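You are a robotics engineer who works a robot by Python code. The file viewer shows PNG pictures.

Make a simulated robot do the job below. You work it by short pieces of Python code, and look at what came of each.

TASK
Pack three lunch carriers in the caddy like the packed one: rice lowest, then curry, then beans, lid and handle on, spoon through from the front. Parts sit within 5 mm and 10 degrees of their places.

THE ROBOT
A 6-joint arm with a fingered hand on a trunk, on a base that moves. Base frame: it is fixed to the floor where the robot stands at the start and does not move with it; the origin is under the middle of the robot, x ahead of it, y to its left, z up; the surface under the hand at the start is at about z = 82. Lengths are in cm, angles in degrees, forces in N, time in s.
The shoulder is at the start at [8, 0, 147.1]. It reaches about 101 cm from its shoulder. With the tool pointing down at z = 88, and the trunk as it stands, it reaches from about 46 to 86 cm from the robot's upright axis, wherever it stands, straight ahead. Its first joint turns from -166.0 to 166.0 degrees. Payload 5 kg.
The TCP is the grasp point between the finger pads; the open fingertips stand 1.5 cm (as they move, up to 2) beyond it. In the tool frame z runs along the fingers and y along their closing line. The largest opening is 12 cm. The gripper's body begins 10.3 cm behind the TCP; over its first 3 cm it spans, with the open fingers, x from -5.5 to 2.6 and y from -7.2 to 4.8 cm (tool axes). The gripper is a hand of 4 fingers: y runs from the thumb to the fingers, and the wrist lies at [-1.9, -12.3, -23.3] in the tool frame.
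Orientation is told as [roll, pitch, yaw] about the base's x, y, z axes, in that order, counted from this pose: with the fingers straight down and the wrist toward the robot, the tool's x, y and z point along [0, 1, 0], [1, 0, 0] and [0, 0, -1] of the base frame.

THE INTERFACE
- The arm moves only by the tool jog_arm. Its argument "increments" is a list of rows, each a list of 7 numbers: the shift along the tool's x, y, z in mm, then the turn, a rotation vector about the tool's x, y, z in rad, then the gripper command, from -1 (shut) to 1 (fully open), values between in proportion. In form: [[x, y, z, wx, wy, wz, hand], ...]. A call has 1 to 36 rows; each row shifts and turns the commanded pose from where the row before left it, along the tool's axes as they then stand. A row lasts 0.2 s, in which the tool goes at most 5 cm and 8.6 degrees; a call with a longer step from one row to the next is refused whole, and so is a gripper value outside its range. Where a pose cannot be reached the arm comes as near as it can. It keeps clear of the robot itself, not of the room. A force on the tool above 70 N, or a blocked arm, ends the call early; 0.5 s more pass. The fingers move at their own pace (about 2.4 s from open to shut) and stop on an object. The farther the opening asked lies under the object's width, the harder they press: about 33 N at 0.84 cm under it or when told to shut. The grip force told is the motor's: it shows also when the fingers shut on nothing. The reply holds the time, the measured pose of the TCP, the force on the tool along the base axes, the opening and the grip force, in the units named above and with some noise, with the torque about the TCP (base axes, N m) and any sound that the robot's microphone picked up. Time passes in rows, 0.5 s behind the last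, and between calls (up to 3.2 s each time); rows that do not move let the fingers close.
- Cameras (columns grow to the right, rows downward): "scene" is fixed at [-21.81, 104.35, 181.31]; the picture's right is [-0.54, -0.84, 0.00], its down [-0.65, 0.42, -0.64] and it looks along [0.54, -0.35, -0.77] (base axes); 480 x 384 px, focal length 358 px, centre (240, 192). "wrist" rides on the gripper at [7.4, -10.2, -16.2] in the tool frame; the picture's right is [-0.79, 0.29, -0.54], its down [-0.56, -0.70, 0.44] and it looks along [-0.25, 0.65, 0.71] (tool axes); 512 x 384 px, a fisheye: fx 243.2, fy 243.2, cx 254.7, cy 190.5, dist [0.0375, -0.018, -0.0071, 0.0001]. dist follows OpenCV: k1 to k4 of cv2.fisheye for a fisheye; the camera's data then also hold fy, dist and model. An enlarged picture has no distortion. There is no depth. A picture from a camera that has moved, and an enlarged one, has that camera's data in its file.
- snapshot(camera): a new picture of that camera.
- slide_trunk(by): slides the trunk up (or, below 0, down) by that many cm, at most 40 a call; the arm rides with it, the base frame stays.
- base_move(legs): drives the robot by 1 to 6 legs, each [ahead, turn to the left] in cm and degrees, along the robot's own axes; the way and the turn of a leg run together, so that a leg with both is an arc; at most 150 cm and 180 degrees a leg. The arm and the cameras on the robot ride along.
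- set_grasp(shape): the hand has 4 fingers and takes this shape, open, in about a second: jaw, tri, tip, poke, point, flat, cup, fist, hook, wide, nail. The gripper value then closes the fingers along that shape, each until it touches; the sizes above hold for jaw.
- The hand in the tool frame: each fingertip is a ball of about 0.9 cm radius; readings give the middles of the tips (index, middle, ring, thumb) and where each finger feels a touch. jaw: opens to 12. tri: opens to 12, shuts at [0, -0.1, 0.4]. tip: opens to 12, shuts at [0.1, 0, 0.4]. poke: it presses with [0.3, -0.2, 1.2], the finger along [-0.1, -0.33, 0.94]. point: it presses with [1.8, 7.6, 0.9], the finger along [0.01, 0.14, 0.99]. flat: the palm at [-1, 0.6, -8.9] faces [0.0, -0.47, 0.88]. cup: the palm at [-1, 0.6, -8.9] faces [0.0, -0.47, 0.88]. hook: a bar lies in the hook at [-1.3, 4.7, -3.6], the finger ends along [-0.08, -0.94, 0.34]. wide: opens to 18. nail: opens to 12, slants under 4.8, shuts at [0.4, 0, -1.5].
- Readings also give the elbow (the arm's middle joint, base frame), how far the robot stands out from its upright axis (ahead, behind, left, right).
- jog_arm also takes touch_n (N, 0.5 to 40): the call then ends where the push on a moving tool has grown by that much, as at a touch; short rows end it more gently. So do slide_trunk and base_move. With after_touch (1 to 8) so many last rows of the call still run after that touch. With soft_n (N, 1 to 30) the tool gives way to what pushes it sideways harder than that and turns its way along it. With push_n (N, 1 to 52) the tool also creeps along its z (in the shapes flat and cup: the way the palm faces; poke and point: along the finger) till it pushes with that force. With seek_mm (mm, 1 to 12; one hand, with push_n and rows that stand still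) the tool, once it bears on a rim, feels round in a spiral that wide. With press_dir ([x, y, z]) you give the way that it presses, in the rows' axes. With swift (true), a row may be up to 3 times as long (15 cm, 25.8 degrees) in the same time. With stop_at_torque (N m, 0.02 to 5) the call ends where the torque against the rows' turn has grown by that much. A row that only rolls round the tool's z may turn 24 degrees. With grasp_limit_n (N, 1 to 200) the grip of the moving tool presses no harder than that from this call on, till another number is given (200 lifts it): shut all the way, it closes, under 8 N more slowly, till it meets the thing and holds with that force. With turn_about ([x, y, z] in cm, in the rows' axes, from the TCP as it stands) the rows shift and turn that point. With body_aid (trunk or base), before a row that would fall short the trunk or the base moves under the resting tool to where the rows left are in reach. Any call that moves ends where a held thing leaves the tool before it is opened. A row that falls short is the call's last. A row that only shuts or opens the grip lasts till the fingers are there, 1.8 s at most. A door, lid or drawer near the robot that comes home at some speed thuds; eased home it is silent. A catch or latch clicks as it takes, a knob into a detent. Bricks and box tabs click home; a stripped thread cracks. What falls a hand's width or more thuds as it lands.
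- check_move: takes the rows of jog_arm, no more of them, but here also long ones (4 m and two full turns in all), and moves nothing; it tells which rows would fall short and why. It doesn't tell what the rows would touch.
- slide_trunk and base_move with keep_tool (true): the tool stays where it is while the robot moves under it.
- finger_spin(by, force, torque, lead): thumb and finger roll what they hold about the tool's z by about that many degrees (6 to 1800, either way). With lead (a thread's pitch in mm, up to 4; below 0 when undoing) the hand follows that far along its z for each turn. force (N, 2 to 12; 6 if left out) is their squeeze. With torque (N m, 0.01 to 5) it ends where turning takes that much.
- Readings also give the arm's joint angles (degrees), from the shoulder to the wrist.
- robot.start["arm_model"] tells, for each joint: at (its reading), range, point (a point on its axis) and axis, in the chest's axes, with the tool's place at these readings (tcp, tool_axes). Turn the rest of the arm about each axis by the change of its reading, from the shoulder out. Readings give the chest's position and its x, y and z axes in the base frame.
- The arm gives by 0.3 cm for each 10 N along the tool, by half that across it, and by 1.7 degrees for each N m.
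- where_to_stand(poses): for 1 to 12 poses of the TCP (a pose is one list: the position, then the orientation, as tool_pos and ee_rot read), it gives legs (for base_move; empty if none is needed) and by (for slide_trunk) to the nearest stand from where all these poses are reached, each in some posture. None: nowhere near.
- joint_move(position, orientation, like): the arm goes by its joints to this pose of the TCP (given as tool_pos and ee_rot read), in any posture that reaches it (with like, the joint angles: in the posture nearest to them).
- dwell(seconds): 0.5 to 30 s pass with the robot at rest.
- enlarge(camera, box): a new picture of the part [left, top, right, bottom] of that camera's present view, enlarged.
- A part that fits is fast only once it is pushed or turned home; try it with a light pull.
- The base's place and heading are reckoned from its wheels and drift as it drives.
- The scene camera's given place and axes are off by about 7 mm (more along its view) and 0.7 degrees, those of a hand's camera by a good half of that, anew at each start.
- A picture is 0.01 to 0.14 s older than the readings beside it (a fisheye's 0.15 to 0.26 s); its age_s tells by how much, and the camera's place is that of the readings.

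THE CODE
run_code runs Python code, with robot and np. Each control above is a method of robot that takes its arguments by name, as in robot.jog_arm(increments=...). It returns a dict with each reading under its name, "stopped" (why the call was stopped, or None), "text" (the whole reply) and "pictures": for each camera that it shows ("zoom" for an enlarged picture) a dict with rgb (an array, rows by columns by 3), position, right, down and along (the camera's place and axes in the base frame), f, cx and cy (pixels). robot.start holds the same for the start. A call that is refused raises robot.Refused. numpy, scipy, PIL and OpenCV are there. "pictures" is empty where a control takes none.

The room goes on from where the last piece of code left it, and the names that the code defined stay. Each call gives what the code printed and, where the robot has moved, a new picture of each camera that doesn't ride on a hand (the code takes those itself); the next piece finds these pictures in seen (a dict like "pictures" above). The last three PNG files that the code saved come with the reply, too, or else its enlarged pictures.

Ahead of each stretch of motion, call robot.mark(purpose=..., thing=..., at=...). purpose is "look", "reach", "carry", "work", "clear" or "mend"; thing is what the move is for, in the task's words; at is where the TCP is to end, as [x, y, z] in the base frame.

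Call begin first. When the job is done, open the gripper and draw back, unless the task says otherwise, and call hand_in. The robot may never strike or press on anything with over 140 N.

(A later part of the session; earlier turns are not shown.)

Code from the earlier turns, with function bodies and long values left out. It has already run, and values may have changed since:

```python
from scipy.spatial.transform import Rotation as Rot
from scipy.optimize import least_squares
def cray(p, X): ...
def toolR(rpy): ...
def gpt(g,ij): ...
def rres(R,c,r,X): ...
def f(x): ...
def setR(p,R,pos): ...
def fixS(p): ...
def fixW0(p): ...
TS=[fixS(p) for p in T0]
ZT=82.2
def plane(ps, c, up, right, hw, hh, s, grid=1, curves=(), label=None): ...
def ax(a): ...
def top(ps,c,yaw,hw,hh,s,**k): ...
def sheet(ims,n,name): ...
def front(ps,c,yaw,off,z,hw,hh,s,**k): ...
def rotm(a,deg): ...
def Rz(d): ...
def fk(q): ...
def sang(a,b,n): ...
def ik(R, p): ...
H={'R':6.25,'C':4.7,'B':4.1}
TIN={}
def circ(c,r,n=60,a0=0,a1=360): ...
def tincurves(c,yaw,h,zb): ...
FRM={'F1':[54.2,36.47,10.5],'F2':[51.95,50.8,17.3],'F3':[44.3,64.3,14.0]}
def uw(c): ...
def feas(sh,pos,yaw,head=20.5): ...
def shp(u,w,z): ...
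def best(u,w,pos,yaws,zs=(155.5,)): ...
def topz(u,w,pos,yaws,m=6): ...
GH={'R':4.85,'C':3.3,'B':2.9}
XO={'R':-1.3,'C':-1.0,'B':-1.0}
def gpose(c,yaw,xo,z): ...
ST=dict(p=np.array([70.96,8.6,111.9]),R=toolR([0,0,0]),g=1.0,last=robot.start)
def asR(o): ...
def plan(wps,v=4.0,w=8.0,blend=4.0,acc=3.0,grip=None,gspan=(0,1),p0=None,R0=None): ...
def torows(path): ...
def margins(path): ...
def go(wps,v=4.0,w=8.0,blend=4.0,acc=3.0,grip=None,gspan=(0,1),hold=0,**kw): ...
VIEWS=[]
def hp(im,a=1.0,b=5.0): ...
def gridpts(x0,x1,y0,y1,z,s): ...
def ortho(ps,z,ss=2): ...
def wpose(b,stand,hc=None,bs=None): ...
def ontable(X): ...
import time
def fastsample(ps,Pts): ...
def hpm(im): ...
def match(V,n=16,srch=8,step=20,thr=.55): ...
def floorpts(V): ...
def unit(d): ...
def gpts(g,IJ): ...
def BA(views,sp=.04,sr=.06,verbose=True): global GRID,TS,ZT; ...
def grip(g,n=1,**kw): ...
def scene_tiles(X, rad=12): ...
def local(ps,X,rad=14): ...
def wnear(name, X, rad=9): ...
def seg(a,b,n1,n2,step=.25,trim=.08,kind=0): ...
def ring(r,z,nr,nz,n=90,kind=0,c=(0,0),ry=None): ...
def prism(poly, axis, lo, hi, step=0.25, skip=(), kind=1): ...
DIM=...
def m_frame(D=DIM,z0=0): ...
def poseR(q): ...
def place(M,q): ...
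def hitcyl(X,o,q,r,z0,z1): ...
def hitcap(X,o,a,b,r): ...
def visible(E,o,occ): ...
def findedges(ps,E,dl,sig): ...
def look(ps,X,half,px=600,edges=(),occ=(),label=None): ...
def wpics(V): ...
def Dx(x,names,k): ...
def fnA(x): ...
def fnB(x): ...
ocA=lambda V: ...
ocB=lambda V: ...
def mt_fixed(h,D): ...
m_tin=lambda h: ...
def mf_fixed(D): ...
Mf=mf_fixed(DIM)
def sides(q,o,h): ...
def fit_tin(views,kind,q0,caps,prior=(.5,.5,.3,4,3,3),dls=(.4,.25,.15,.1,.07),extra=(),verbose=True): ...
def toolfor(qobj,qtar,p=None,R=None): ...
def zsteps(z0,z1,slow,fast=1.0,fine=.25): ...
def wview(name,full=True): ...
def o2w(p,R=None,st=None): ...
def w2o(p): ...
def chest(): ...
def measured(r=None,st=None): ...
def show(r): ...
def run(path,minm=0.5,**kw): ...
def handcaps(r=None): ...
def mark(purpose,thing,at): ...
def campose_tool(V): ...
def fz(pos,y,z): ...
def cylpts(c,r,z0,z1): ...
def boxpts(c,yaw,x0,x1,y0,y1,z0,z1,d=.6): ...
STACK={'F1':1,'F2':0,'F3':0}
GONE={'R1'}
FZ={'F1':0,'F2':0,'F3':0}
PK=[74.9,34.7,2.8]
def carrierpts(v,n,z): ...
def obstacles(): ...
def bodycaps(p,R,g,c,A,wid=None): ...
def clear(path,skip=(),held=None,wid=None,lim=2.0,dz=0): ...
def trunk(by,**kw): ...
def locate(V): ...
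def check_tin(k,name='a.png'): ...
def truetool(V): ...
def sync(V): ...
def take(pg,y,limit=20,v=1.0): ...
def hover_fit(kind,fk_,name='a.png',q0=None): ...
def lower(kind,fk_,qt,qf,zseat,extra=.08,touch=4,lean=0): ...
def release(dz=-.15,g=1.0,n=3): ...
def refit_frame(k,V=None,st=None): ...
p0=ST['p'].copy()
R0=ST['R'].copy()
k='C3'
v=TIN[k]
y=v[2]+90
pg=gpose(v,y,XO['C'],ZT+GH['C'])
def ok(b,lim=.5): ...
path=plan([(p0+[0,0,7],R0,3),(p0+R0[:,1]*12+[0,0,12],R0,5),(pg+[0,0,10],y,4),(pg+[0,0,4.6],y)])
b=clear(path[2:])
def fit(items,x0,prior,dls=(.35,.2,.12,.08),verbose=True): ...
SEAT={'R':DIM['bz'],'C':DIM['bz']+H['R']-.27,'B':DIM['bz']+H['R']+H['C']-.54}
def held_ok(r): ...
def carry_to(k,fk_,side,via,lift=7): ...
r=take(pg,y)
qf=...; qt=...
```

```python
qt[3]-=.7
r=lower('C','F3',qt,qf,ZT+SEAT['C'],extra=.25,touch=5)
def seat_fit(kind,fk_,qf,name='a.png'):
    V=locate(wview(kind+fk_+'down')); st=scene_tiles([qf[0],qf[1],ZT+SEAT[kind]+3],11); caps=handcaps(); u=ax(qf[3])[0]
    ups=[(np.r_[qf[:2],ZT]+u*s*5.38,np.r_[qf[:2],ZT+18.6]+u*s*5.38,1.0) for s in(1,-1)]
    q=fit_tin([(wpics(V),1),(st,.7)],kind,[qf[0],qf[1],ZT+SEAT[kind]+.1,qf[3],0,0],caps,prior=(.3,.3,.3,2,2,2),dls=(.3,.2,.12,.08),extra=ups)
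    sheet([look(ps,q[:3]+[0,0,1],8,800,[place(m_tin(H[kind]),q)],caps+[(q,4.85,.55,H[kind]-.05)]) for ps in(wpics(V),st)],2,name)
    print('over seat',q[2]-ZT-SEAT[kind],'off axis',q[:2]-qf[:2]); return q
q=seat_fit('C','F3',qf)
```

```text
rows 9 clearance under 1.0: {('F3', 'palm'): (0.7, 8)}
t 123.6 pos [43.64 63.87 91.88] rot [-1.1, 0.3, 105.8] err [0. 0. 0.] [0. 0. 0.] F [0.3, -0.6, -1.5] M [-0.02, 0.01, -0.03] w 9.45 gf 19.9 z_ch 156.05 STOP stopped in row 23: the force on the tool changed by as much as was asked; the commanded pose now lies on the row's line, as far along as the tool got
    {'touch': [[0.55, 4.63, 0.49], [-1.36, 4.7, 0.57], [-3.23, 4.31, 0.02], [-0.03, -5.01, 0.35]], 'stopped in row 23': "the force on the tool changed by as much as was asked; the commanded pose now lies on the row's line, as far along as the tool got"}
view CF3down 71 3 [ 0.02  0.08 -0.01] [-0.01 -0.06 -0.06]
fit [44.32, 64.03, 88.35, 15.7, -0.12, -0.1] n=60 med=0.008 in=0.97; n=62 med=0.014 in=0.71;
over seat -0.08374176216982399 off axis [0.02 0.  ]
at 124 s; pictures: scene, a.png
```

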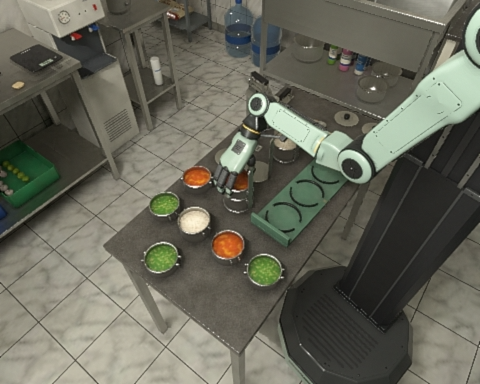

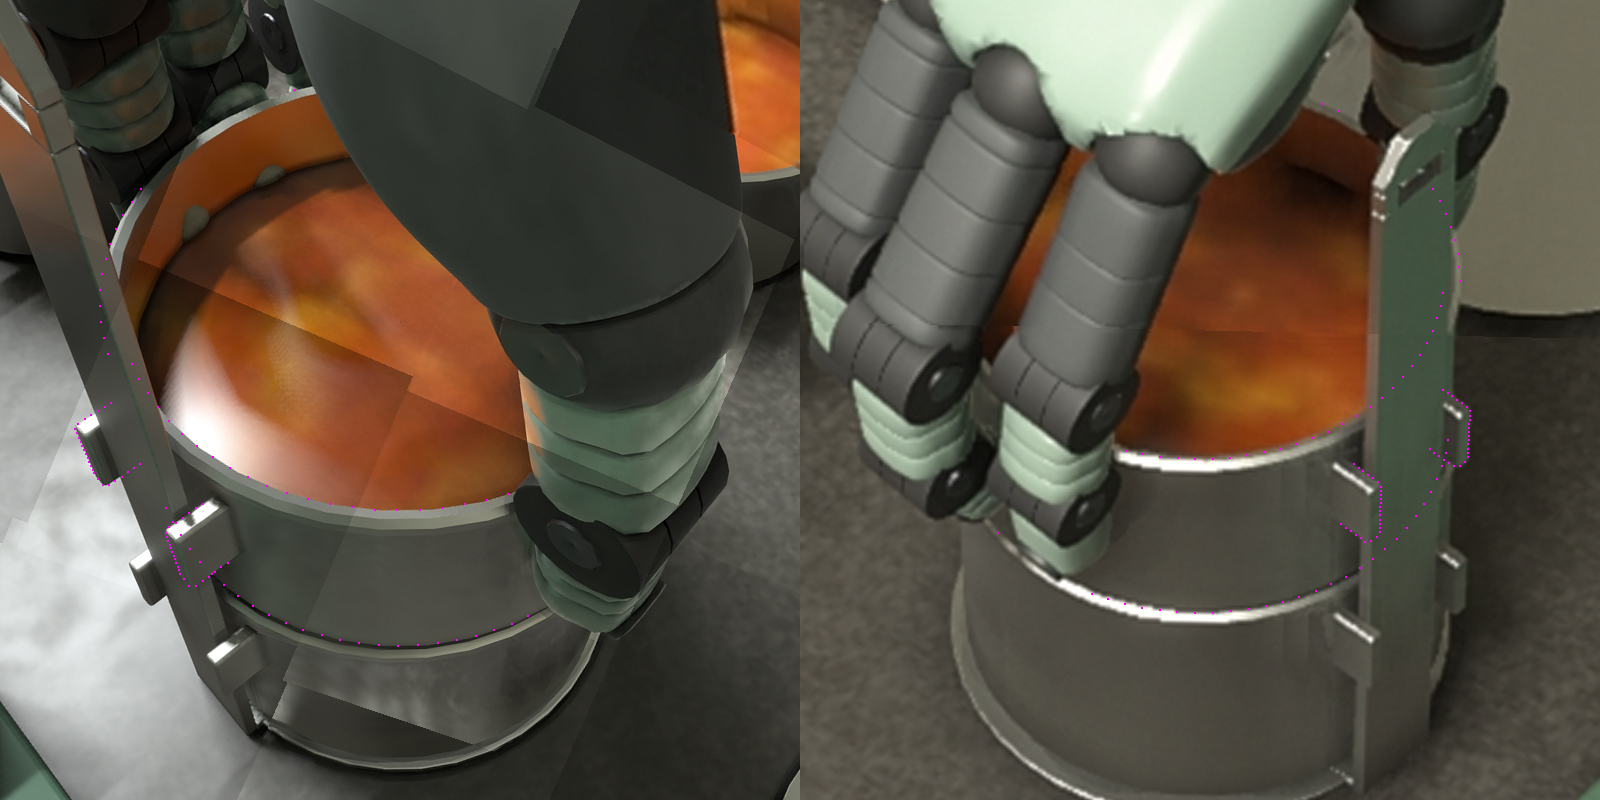

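```python
p0=ST['p'].copy(); R0=ST['R'].copy()
mark('clear','curry tin',p0+[0,0,8]); release(-.08); STACK['F3']=2; FRM['F3']=[qf[0],qf[1],qf[3]]
k='B1'; v=TIN[k]; y=v[2]+90; pg=gpose(v,y,XO['B'],ZT+GH['B'])
path=plan([(p0+[0,0,7],R0,3),(p0+R0[:,1]*11+[0,0,11],R0,4),(pg+[0,0,4.6+12],y)]); b=clear(path[2:]); print(margins(path)[0].min())
clear([(pg+[0,0,4.6],toolR([0,0,y]),1),(pg,toolR([0,0,y]),1)],skip=(k,),dz=-12)
if ok(b):
    mark('reach','beans tin',pg); run(path); trunk(-12); q=check_tin(k)
    qf,st=refit_frame('F3')
    sheet([front(st,FRM['F3'],FRM['F3'][2],-5.79,ZT+8,4,9,45),front(TS,PK,PK[2],-5.79,ZT+8,4,9,45)],2,'b.png')
```

```text
t 125.6 pos [43.59 63.93 91.72] rot [-1.1, 0.3, 105.9] err [-0.05  0.06 -0.08] [ 0.  -0.   0.1] F [0.3, 0.0, 0.4] M [-0.02, -0.04, 0.0] w 11.89 gf 0.1 z_ch 156.05  
    {'mean force': [-0.42, -0.21, 0.16]}
rows 10 clearance under 2.0: {}
13.461743508728574
rows 2 clearance under 2.0: {}
t 128.4 pos [ 52.86  87.27 101.43] rot [0.4, 0.0, 97.0] err [-0.29  0.14 -0.14] [-0.04  0.4   0.3 ] F [-0.5, 0.1, 0.8] M [0.03, -0.03, 0.0] w 11.89 gf 0.1 z_ch 156.05  
t 130.3 pos [53.   87.16 89.58] rot [0.3, 0.0, 97.1] err [-0.15  0.02  0.14] [-0.03  0.3   0.4 ] F [0.5, 0.7, 0.5] M [0.0, 0.0, 0.0] w 11.89 gf 0.0 z_ch 143.92  
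view B1pre 86 7 [-0.   -0.01  0.02] [-0.05 -0.04 -0.06]
fit [53.85, 87.21, 82.06, 5.84, -0.0, -0.01] n=132 med=0.009 in=0.90; n=187 med=0.010 in=0.93;
B1 moved [0. 0.] -0.004299301747403561
fit [44.42, 63.97, 82.07, 15.36] n=244 med=0.011 in=0.91;
at 130 s; pictures: scene, a.png, b.png
```

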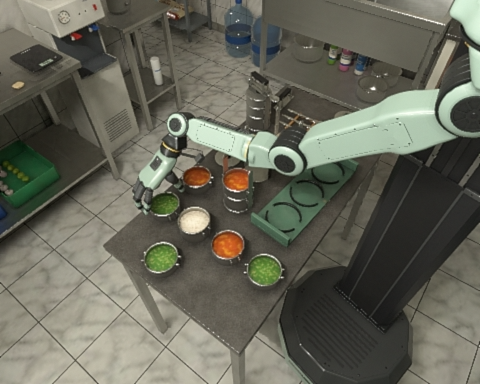

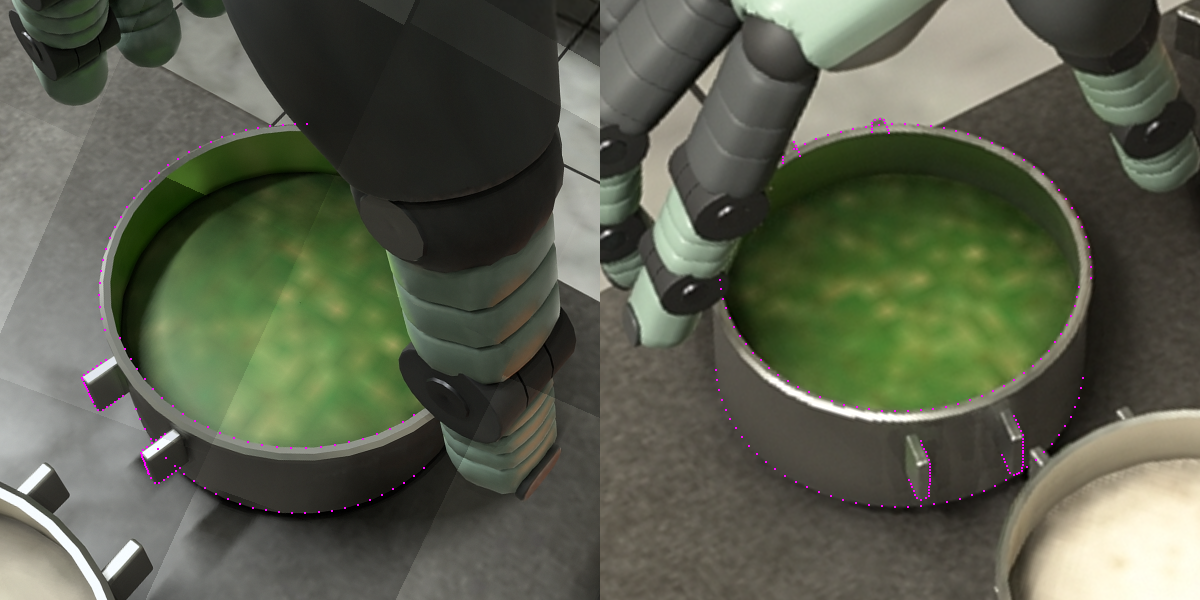

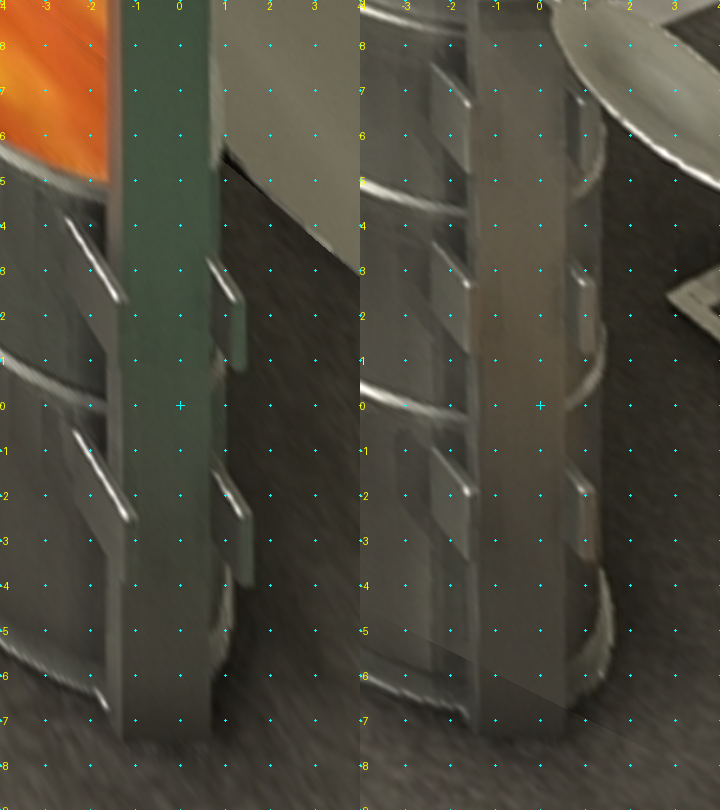

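```python
r=take(pg,y)
if held_ok(r):
    fr=FRM['F3']; mark('carry','beans tin',gpose(fr,fr[2]+90,XO['B'],ZT+SEAT['B']+GH['B']))
    trunk(ST['last']['trunk travel left (down, up)'][1]-.05)
    carry_to(k,'F3',90,[(47,77,.2,-4,5)],lift=0)
    V,qt,qf=hover_fit('B','F3')
```

```text
t 132.5 pos [52.96 87.28 85.16] rot [0.3, 0.0, 97.0] err [-0.19  0.14  0.19] [-0.03  0.3   0.3 ] F [-0.2, 0.2, 1.5] M [0.03, 0.0, -0.04] w 11.89 gf 0.1 z_ch 143.92  
t 134.8 pos [52.98 87.28 85.12] rot [0.3, 0.1, 97.1] err [-0.17  0.14  0.15] [-0.13  0.29  0.4 ] F [0.8, 0.8, 0.5] M [0.04, 0.0, 0.0] w 9.35 gf 20.4 z_ch 143.92  
    {'mean force': [0.01, -0.19, -0.17], 'touch': [[0.65, 4.45, 0.54], [-1.29, 4.75, 0.37], [-3.34, 4.31, 0.11], [-0.11, -5.05, 0.2]]}
[[0.81, 5.16, 0.56], [-1.49, 5.47, 0.56], [-3.57, 4.93, -0.03], [0.14, -5.66, 0.47]]
t 137.0 pos [52.93 87.3  96.99] rot [0.3, 0.0, 97.0] err [-0.22  0.16  0.01] [-0.03  0.3   0.3 ] F [0.1, 0.1, -1.9] M [-0.02, 0.04, 0.01] w 9.26 gf 19.7 z_ch 155.93  
    {'touch': [[0.7, 4.53, 0.53], [-1.39, 4.79, 0.48], [-3.43, 4.36, 0.1], [-0.17, -5.05, 0.36]]}
margin 4.079636704248159
rows 9 clearance under 2.0: {('F3', 'held'): (1.0, 6)}
t 139.5 pos [ 43.55  63.85 105.22] rot [0.0, 0.0, 106.4] err [-0.19  0.06 -0.01] [0.   0.   0.18] F [-0.8, -0.4, -1.1] M [0.0, 0.06, -0.02] w 9.25 gf 20.4 z_ch 155.94  
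    {'touch': [[0.72, 4.56, 0.5], [-1.26, 4.85, 0.44], [-3.44, 4.27, 0.08], [-0.1, -5.12, 0.35]]}
view BF3hover 77 5 [ 0.16 -0.05 -0.05] [-0.07  0.18 -0.05]
fit [44.66, 64.24, 102.38, 14.21, 1.22, -1.59] n=110 med=0.013 in=0.85; n=100 med=0.024 in=0.68;
fit [44.31, 64.05, 82.06, 15.38] n=176 med=0.007 in=0.93; n=202 med=0.010 in=0.86;
frame moved [-0.11  0.08] 0.019028577105363098 in hand [-1.13 -0.21  2.82] true-cmd [-0.23  0.35 -0.03]
at 140 s; pictures: scene, a.png
```

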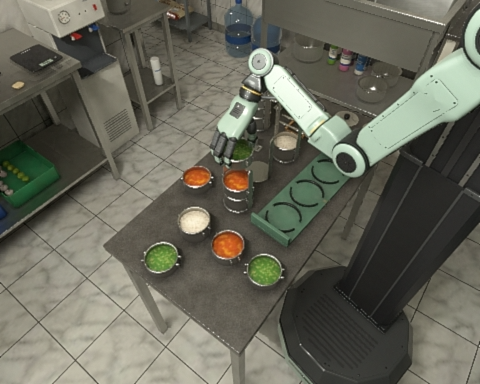

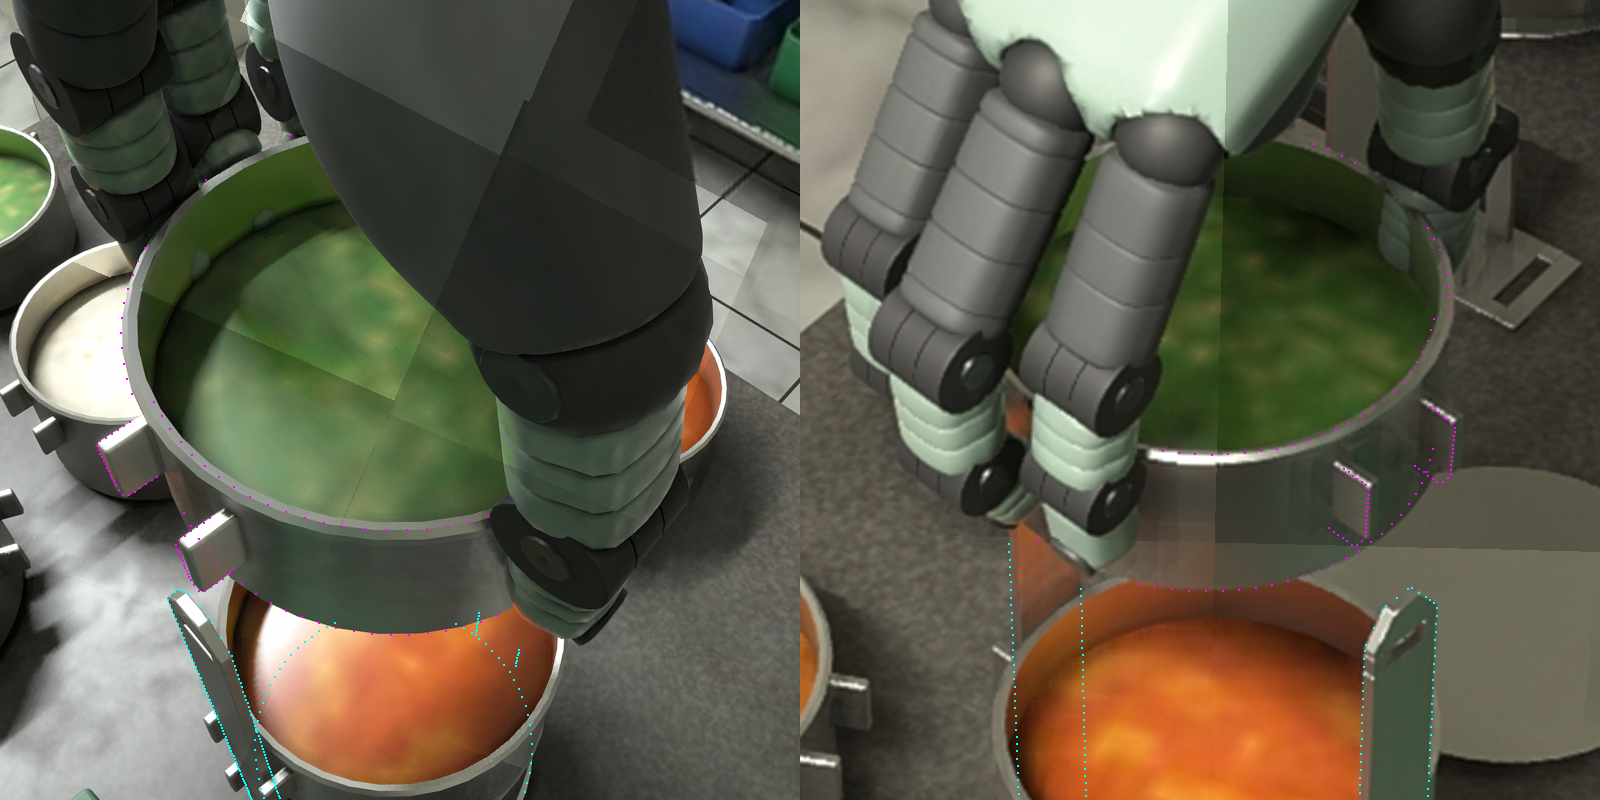

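```python
rng=np.random.default_rng(0)
def multi(fn,q0,spread,n=8):
    res=[]
    for i in range(n):
        q=fn(np.array(q0,float)+(rng.normal(size=len(q0))*spread if i else 0)); res.append((sum(a[0]*a[2]*(1 if j==0 else .7) for j,a in enumerate(fit.q)),q,fit.q))
    res.sort(key=lambda a:-a[0])
    for a in res[:3]: print('  ',round(a[0],1),np.round(a[1],2).tolist(),np.round(a[2],2).tolist())
    return res[0][1]
def hover_fit(kind,fk_,name='a.png',V=None):
    V=V or locate(wview(kind+fk_+'hover')); fr=FRM[fk_]; st=scene_tiles([fr[0],fr[1],99],13); caps=handcaps(); p,R=truetool(V); wp=wpics(V)
    c=p+R@[XO[kind],0,GH[kind]]; q0=[c[0],c[1],c[2],fr[2],0,0]
    qt=multi(lambda q:fit_tin([(wp,1),(st,.7)],kind,q,caps,dls=(.35,.25,.15,.1,.07),verbose=False),q0,np.array([.2,.2,.12,1,1,1]))
    oc=caps+[(qt,5.0,.4,H[kind])]+[(np.array([a[0],a[1],ZT,0]),5.05,.5,[.6,6.65,11.3,15.35,15.7,15.7,15.7][STACK[j]]) for j,a in FRM.items()]
    qf=fit([(ps,lambda x:place(Mf,x),lambda x:oc,w) for ps,w in((wp,1),(st,.7))],[fr[0],fr[1],ZT,fr[2]],[.3,.3,.03,2],dls=(.3,.2,.12,.08))
    sheet([look(ps,qt[:3]+[0,0,1],8.5,800,[place(m_tin(H[kind]),qt),place(Mf,qf)],oc[:len(caps)]+[(qt,4.85,.55,H[kind]-.05)]+oc[len(caps)+1:]) for ps in(wp,st)],2,name)
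    print('frame moved',qf[:2]-fr[:2],qf[3]-fr[2],'in hand',R.T@(qt[:3]-p),'true-cmd',p-ST['p']); return V,qt,qf
V,qt,qf=hover_fit('B','F3',V=V)
```

```text
134.0 [44.57, 64.3, 102.17, 15.47, -0.15, 0.24] [[114.0, 0.01, 0.93], [96.0, 0.04, 0.42]]
   134.0 [44.57, 64.3, 102.18, 15.48, -0.16, 0.23] [[114.0, 0.01, 0.93], [94.0, 0.04, 0.43]]
   134.0 [44.57, 64.31, 102.17, 15.49, -0.13, 0.25] [[114.0, 0.01, 0.93], [96.0, 0.04, 0.42]]
fit [44.31, 64.05, 82.06, 15.39] n=176 med=0.006 in=0.93; n=202 med=0.011 in=0.88;
frame moved [-0.11  0.08] 0.02901771490325622 in hand [-1.06 -0.13  3.02] true-cmd [-0.23  0.35 -0.03]
at 140 s; pictures: a.png
```

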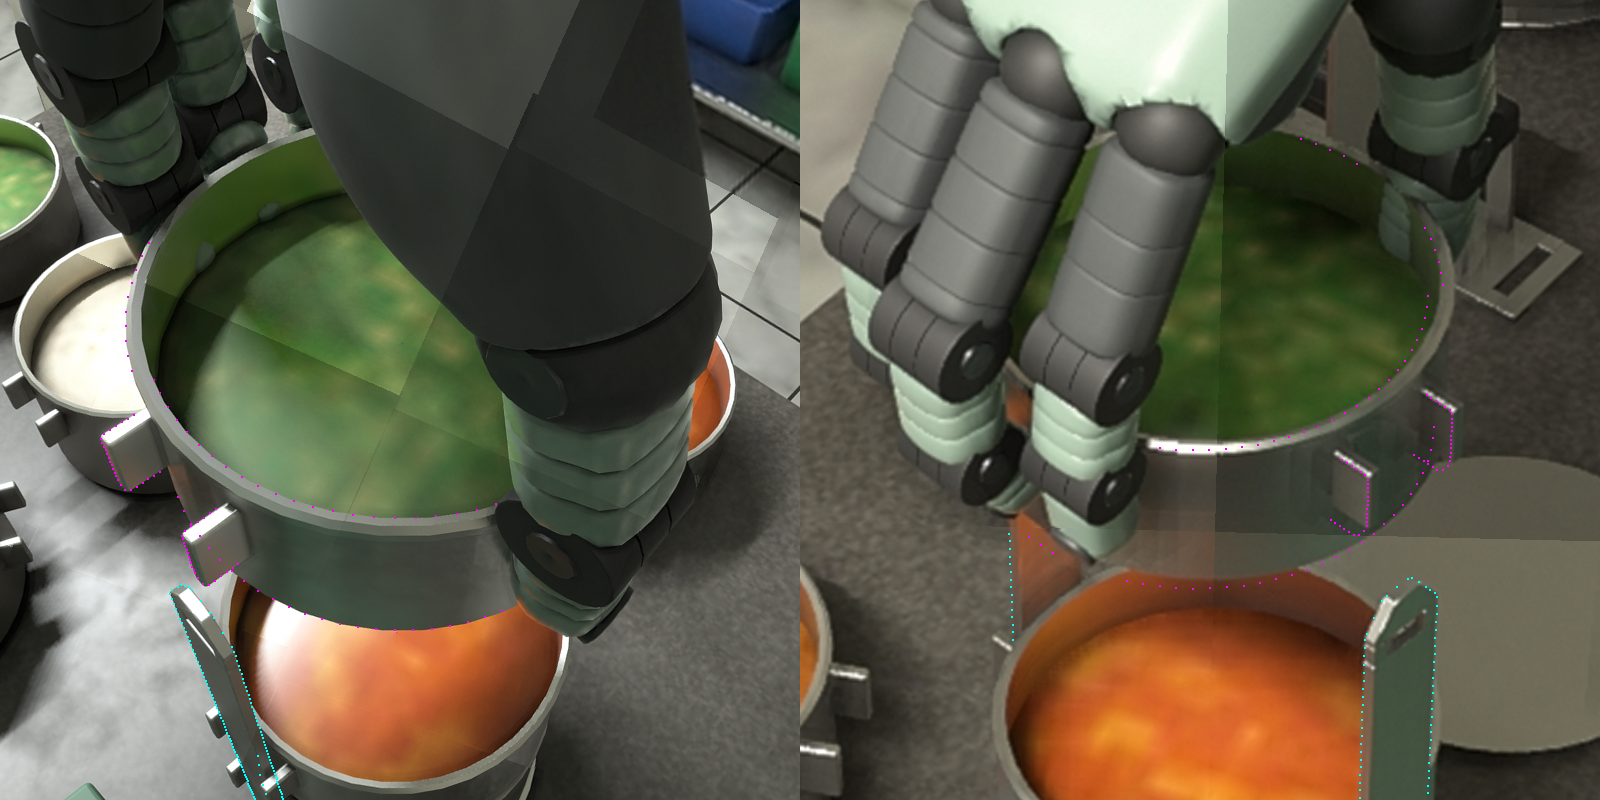

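```python
def unview(E,e,c):
    A=Rot.from_rotvec(np.radians(e[:3])).as_matrix()
    return np.hstack([(E[:,:3]-c-e[3:])@A+c,E[:,3:6]@A,E[:,6:9]@A,E[:,9:12]@A,E[:,12:]])
def stackocc(): return [(np.array([a[0],a[1],ZT+FZ[j],0]),5.05,.5,[.6,6.65,11.3,15.35,15.7,15.7,15.7][STACK[j]]) for j,a in FRM.items()]
def hover_fit(kind,fk_,name='a.png',V=None):
    V=V or wview(kind+fk_+'hover'); V.pop('e',None); fr=FRM[fk_]; st=scene_tiles([fr[0],fr[1],99],13); caps=handcaps(); p,R=truetool(V); wp=wpics(V); cw=wp[0]['position']; h=H[kind]; M=m_tin(h)
    c=p+R@[XO[kind],0,GH[kind]]; x0=[c[0],c[1],c[2],fr[2],0,0,fr[0],fr[1],fr[2],0,0,0,0,0,0]
    tin=lambda x,o:np.vstack([place(M,x[:6]),sides(x[:6],o,h)]); frm=lambda x:place(Mf,np.array([x[6],x[7],ZT,x[8]]))
    oT=lambda x:caps+[(x[:6],4.85,.55,h-.05)]; oF=lambda x:caps+[(x[:6],5.0,.4,h)]+stackocc()
    its=[(wp,lambda x:unview(tin(x,cw),x[9:],cw),oT,1),(st,lambda x:tin(x,st[0]['position']),oT,.7),(wp,lambda x:unview(frm(x),x[9:],cw),oF,1),(st,frm,oF,.7)]
    x=multi(lambda x:fit(its,x,[.5,.5,.3,4,3,3,.3,.3,2,.1,.1,.1,.1,.1,.1],dls=(.35,.25,.15,.1,.07),verbose=False),x0,np.array([.2,.2,.12,1,1,1]+[0]*9),n=5)
    V['e']=np.r_[np.radians(x[9:12]),x[12:]]; wp=wpics(V); qt=x[:6]; qf=np.array([x[6],x[7],ZT,x[8]]); p,R=truetool(V)
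    sheet([look(ps,qt[:3]+[0,0,1],8.5,800,[place(M,qt),place(Mf,qf)],oT(x)+stackocc()) for ps in(wp,st)],2,name)
    print('frame moved',qf[:2]-fr[:2],qf[3]-fr[2],'tin off',qt[:2]-qf[:2],'in hand',R.T@(qt[:3]-p),'true-cmd',p-ST['p']); return V,qt,qf
t=time.time(); V,qt,qf=hover_fit('B','F3',V=V); print(time.time()-t)
```

```text
410.4 [44.68, 63.96, 102.17, 15.47, -0.25, 0.05, 44.41, 63.97, 15.42, 0.09, -0.07, -0.06, 0.02, -0.07, -0.16] [[116.0, 0.01, 0.93], [120.0, 0.01, 0.86], [175.0, 0.01, 0.88], [196.0, 0.01, 0.89]]
   409.0 [44.68, 63.97, 102.17, 15.5, -0.22, 0.07, 44.41, 63.97, 15.43, 0.09, -0.06, -0.05, 0.03, -0.07, -0.15] [[116.0, 0.01, 0.93], [114.0, 0.01, 0.88], [178.0, 0.01, 0.9], [189.0, 0.01, 0.9]]
   380.7 [44.73, 64.15, 102.15, 14.86, 1.17, -0.26, 44.43, 63.97, 15.53, -0.07, -0.03, -0.08, 0.06, 0.04, -0.02] [[115.0, 0.02, 0.87], [99.0, 0.02, 0.81], [173.0, 0.01, 0.87], [189.0, 0.01, 0.9]]
frame moved [-0.  0.] 0.05779745135892611 tin off [ 0.27 -0.01] in hand [-1.05 -0.2   2.9 ] true-cmd [-0.13  0.08 -0.16]
36.254215717315674
at 140 s; pictures: a.png
```

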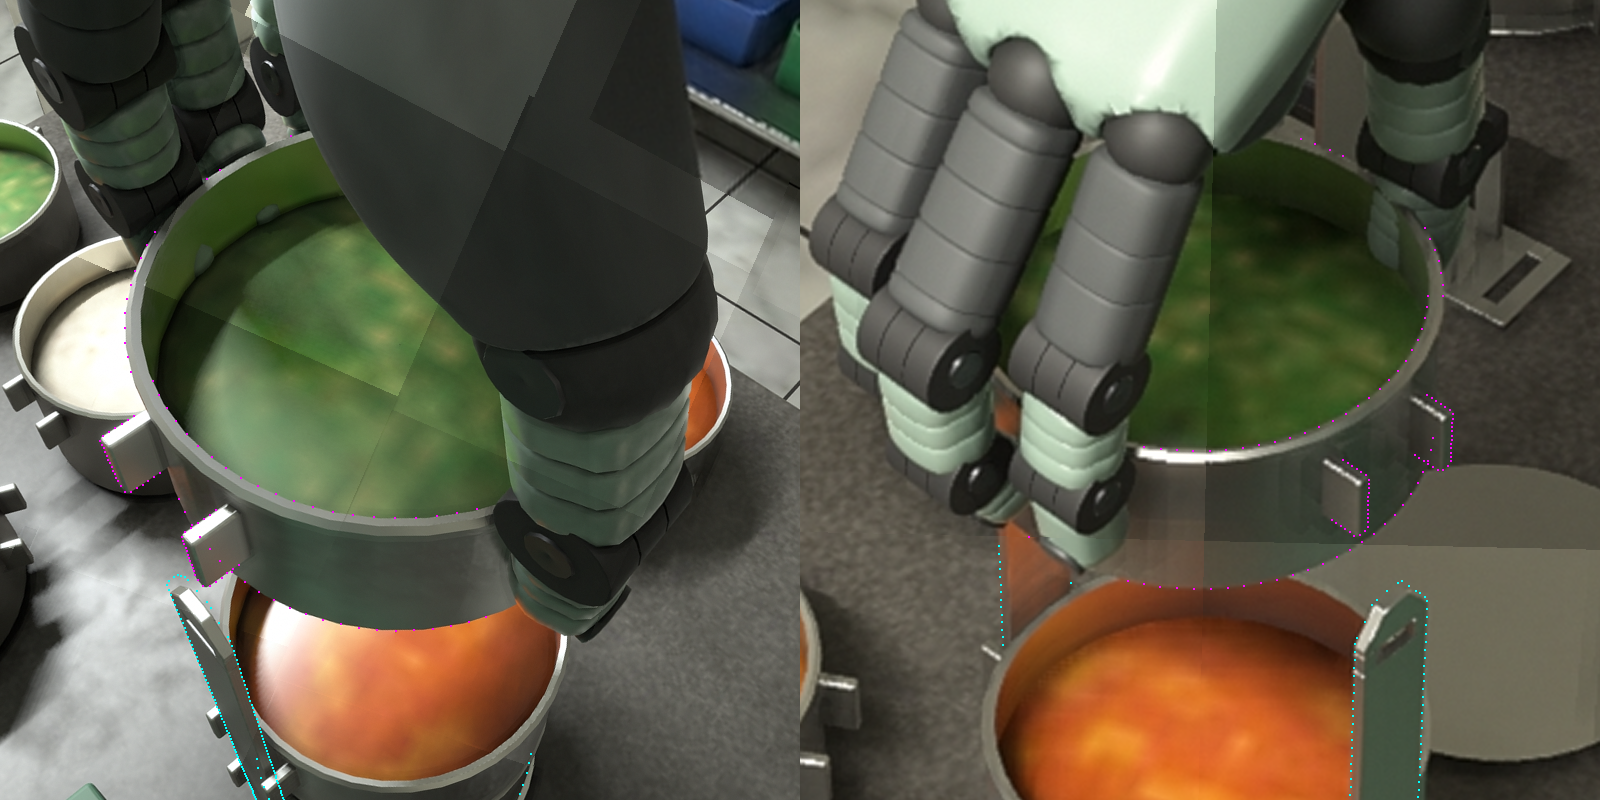

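```python
qt=np.array([44.68,64.08,102.25,15.0,-.2,.1]); qf=np.array([44.41,63.97,ZT,15.4])
r=lower('B','F3',qt,qf,ZT+SEAT['B'],extra=.3,touch=5)
q=seat_fit('B','F3',qf)
```

```text
rows 7 clearance under 1.0: {}
t 144.6 pos [43.43 63.82 95.99] rot [-0.1, -0.3, 106.9] err [-0.04  0.16  0.23] [0.11 0.08 0.28] F [0.1, 0.3, 0.7] M [-0.04, 0.0, -0.03] w 9.14 gf 20.1 z_ch 155.94  
    {'touch': [[0.61, 4.51, 0.46], [-1.28, 4.75, 0.39], [-3.31, 4.33, 0.16], [-0.21, -5.04, 0.32]]}
view BF3down 109 4 [ 0.01  0.02 -0.04] [-0.03 -0.09  0.05]
fit [44.44, 63.97, 93.0, 16.43, -0.6, -0.02] n=60 med=0.012 in=0.85; n=77 med=0.024 in=0.82;
over seat -0.08897085130774585 off axis [0.03 0.  ]
at 145 s; pictures: scene, a.png
```

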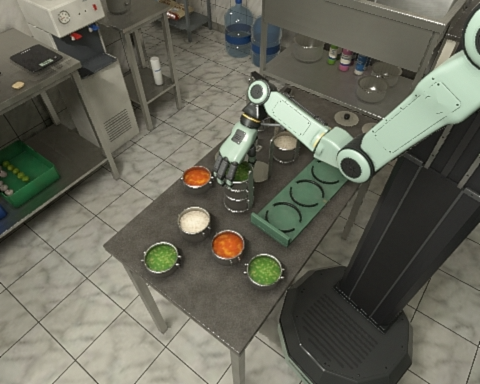

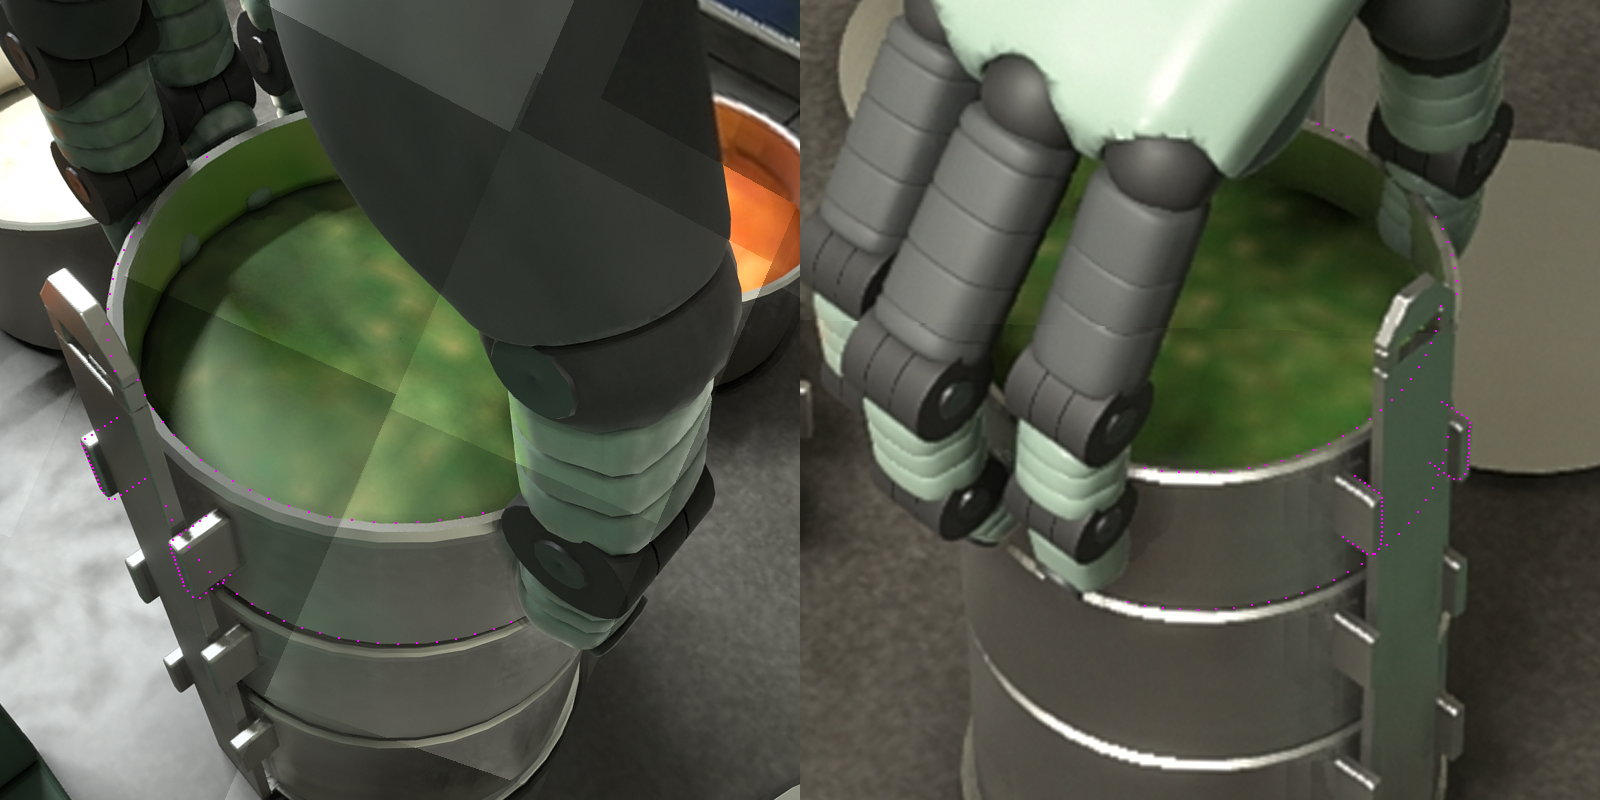

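```python
p0=ST['p'].copy(); R0=ST['R'].copy()
mark('clear','beans tin',p0+[0,0,8]); release(0); STACK['F3']=3; FRM['F3']=[qf[0],qf[1],qf[3]]
k='R3'; v=TIN[k]; y=v[2]+90; pg=gpose(v,y,XO['R'],ZT+GH['R'])
path=plan([(p0+[0,0,7],R0,2.5),(pg+[0,0,15],y,5),(pg+[0,0,4.6],y)]); b=clear(path[2:]); print(margins(path)[0].min())
clear([(pg,toolR([0,0,y]),1)],skip=(k,))
if ok(b):
    mark('reach','rice tin',pg); run(path); q=check_tin(k)
```

```text
t 146.7 pos [43.36 63.84 95.88] rot [-0.2, -0.3, 106.9] err [-0.11  0.18  0.12] [ 0.14 -0.01  0.28] F [0.1, 0.5, 0.1] M [0.02, 0.0, 0.02] w 11.92 gf 0.1 z_ch 155.94  
    {'mean force': [0.0, 0.18, 0.1]}
rows 10 clearance under 2.0: {}
8.673437722108872
rows 1 clearance under 2.0: {}
t 149.5 pos [40.19 82.57 91.73] rot [0.0, -0.2, 108.4] err [-0.19  0.38  0.21] [0.19 0.06 0.36] F [0.3, -0.7, -0.8] M [0.01, 0.01, -0.01] w 11.92 gf 0.0 z_ch 155.88  
view R3pre 112 5 [-0.02  0.03  0.18] [0.05 0.07 0.02]
fit [41.19, 82.45, 82.06, 17.21, 0.01, 0.0] n=144 med=0.009 in=0.98; n=143 med=0.011 in=0.91;
R3 moved [-0.  0.] 0.023812476514812886
at 150 s; pictures: scene, a.png
```

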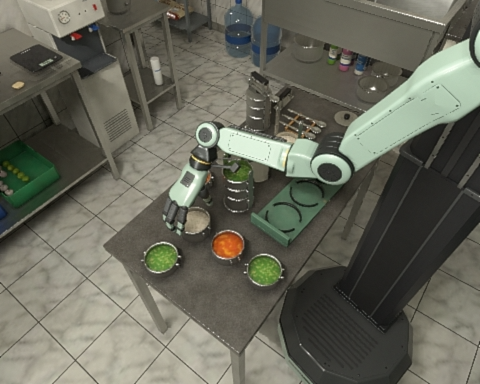

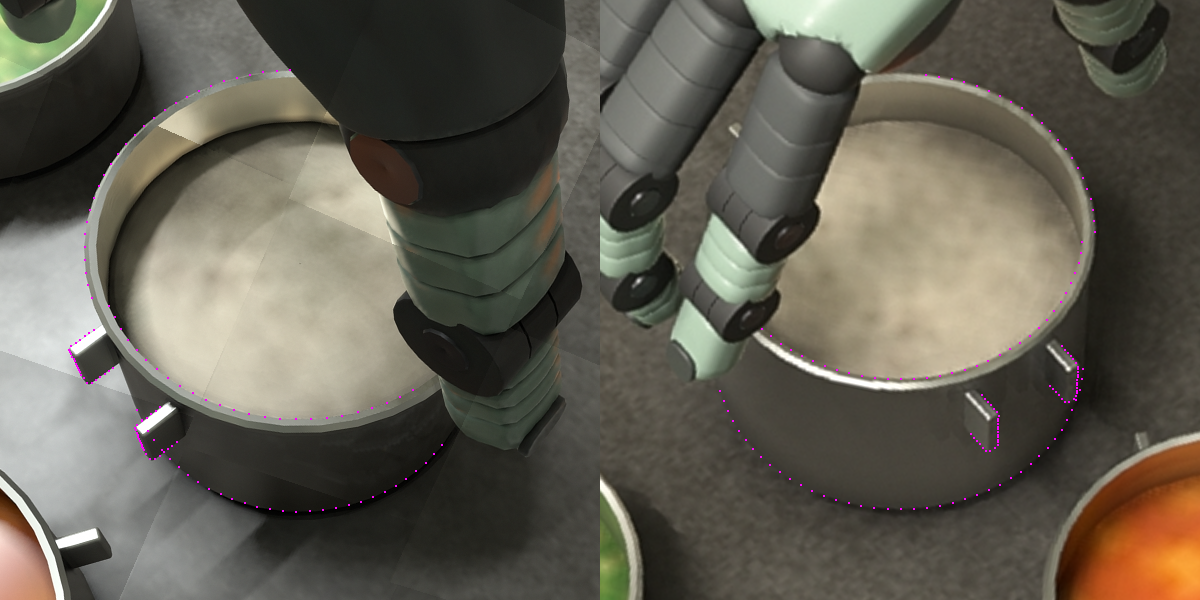

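```python
def resync(V=None,gain=.7):
    V=V or VIEWS[-1]; p,R=campose_tool(V); d=p-ST['p']; a=Rot.from_matrix(R@ST['R'].T).as_rotvec()
    ST['p']=ST['p']+d*gain; ST['R']=Rot.from_rotvec(a*gain).as_matrix()@ST['R']; print('resync',d,np.degrees(a))
resync()
fr=FRM['F2']; yf=fr[2]-90; ph=gpose(fr,yf,XO['R'],ZT+19.26+1.0+GH['R'])
wps=[(pg+[0,0,8],y-12,4),([42.5,79.5,107.3],40,5),([48.5,62,107.8],-35,5),(ph,yf)]
path=plan(wps,v=3.5,p0=pg,R0=toolR([0,0,y])); GONE.add(k); print(np.round(margins(path)[0])); b=clear(path[2:],held=([XO['R'],0,GH['R']],5.8,6.4),wid=10)
clear([(gpose(fr,yf,XO['R'],z),toolR([0,0,yf]),1) for z in(95,91,87.3)],skip=('F2',))
if ok(b,.6) and margins(path)[0].min()>1:
    r=take(pg,y)
    if held_ok(r):
        mark('carry','rice tin',gpose(fr,yf,XO['R'],ZT+SEAT['R']+GH['R'])); run(plan(wps,v=3.5))
        V,qt,qf=hover_fit('R','F2')
```

```text
resync [-0.23  0.31  0.09] [0.07 0.09 0.05]
[35. 41. 38. 35. 37. 37. 38. 37. 36. 35. 33. 32. 30. 29. 27. 25. 23. 20. 17. 15. 12. 10.  8.  6.  4.  3.  3.]
rows 25 clearance under 2.0: {('F3', 'held'): (1.4, 13), ('F2', 'held'): (1.0, 24)}
rows 3 clearance under 2.0: {('F1', 'finger'): (1.1, 2)}
t 152.0 pos [40.41 82.23 86.99] rot [0.0, -0.1, 108.3] err [0.03 0.04 0.07] [0.1  0.03 0.26] F [0.1, 0.0, 0.9] M [0.02, 0.02, 0.0] w 11.92 gf 0.0 z_ch 155.88  
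t 154.2 pos [40.38 82.25 87.02] rot [-0.1, -0.1, 108.3] err [0.   0.06 0.1 ] [ 0.13 -0.07  0.26] F [-0.8, 0.0, 0.8] M [-0.01, -0.04, 0.01] w 10.01 gf 20.4 z_ch 155.88  
    {'mean force': [-0.21, 0.18, 0.29], 'touch': [[0.66, 4.49, -1.44], [-1.33, 4.85, 0.37], None, [-0.13, -4.93, 0.37]]}
[[0.77, 5.91, 0.68], [-1.38, 5.48, 0.51], [-3.49, 5.62, 0.12], [-0.02, -5.59, 0.36]]
t 160.0 pos [ 52.87  50.71 107.28] rot [0.1, -0.1, -70.9] err [-0.01 -0.19  0.1 ] [-0.06 -0.13  0.24] F [-1.0, -0.4, -3.1] M [0.02, -0.07, 0.02] w 10.01 gf 20.1 z_ch 155.87  
    {'touch': [[0.71, 4.48, -1.3], [-1.25, 4.91, 0.49], None, [-0.04, -4.98, 0.36]]}
   448.4 [51.98, 50.63, 102.19, 18.39, 0.17, -0.09, 52.05, 50.61, 18.17, 0.25, -0.26, -0.01, -0.1, -0.05, -0.11] [[115.0, 0.01, 0.84], [83.0, 0.02, 0.6], [221.0, 0.01, 0.97], [259.0, 0.01, 0.92]]
   427.0 [51.93, 50.73, 102.5, 17.95, -0.49, 2.18, 52.06, 50.61, 18.16, 0.21, -0.26, -0.02, -0.1, -0.02, -0.12] [[117.0, 0.02, 0.72], [63.0, 0.03, 0.62], [220.0, 0.01, 0.97], [260.0, 0.01, 0.92]]
   424.4 [51.93, 50.69, 102.44, 17.78, -0.67, 2.5, 52.06, 50.61, 18.17, 0.22, -0.26, -0.02, -0.1, -0.03, -0.13] [[110.0, 0.02, 0.73], [68.0, 0.03, 0.63], [219.0, 0.01, 0.97], [259.0, 0.01, 0.92]]
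frame moved [-0.01 -0.02] 0.16134002841941353 tin off [-0.08  0.01] in hand [-1.   -0.07  4.89] true-cmd [ 0.05 -0.05 -0.09]
at 160 s; pictures: scene, a.png
```

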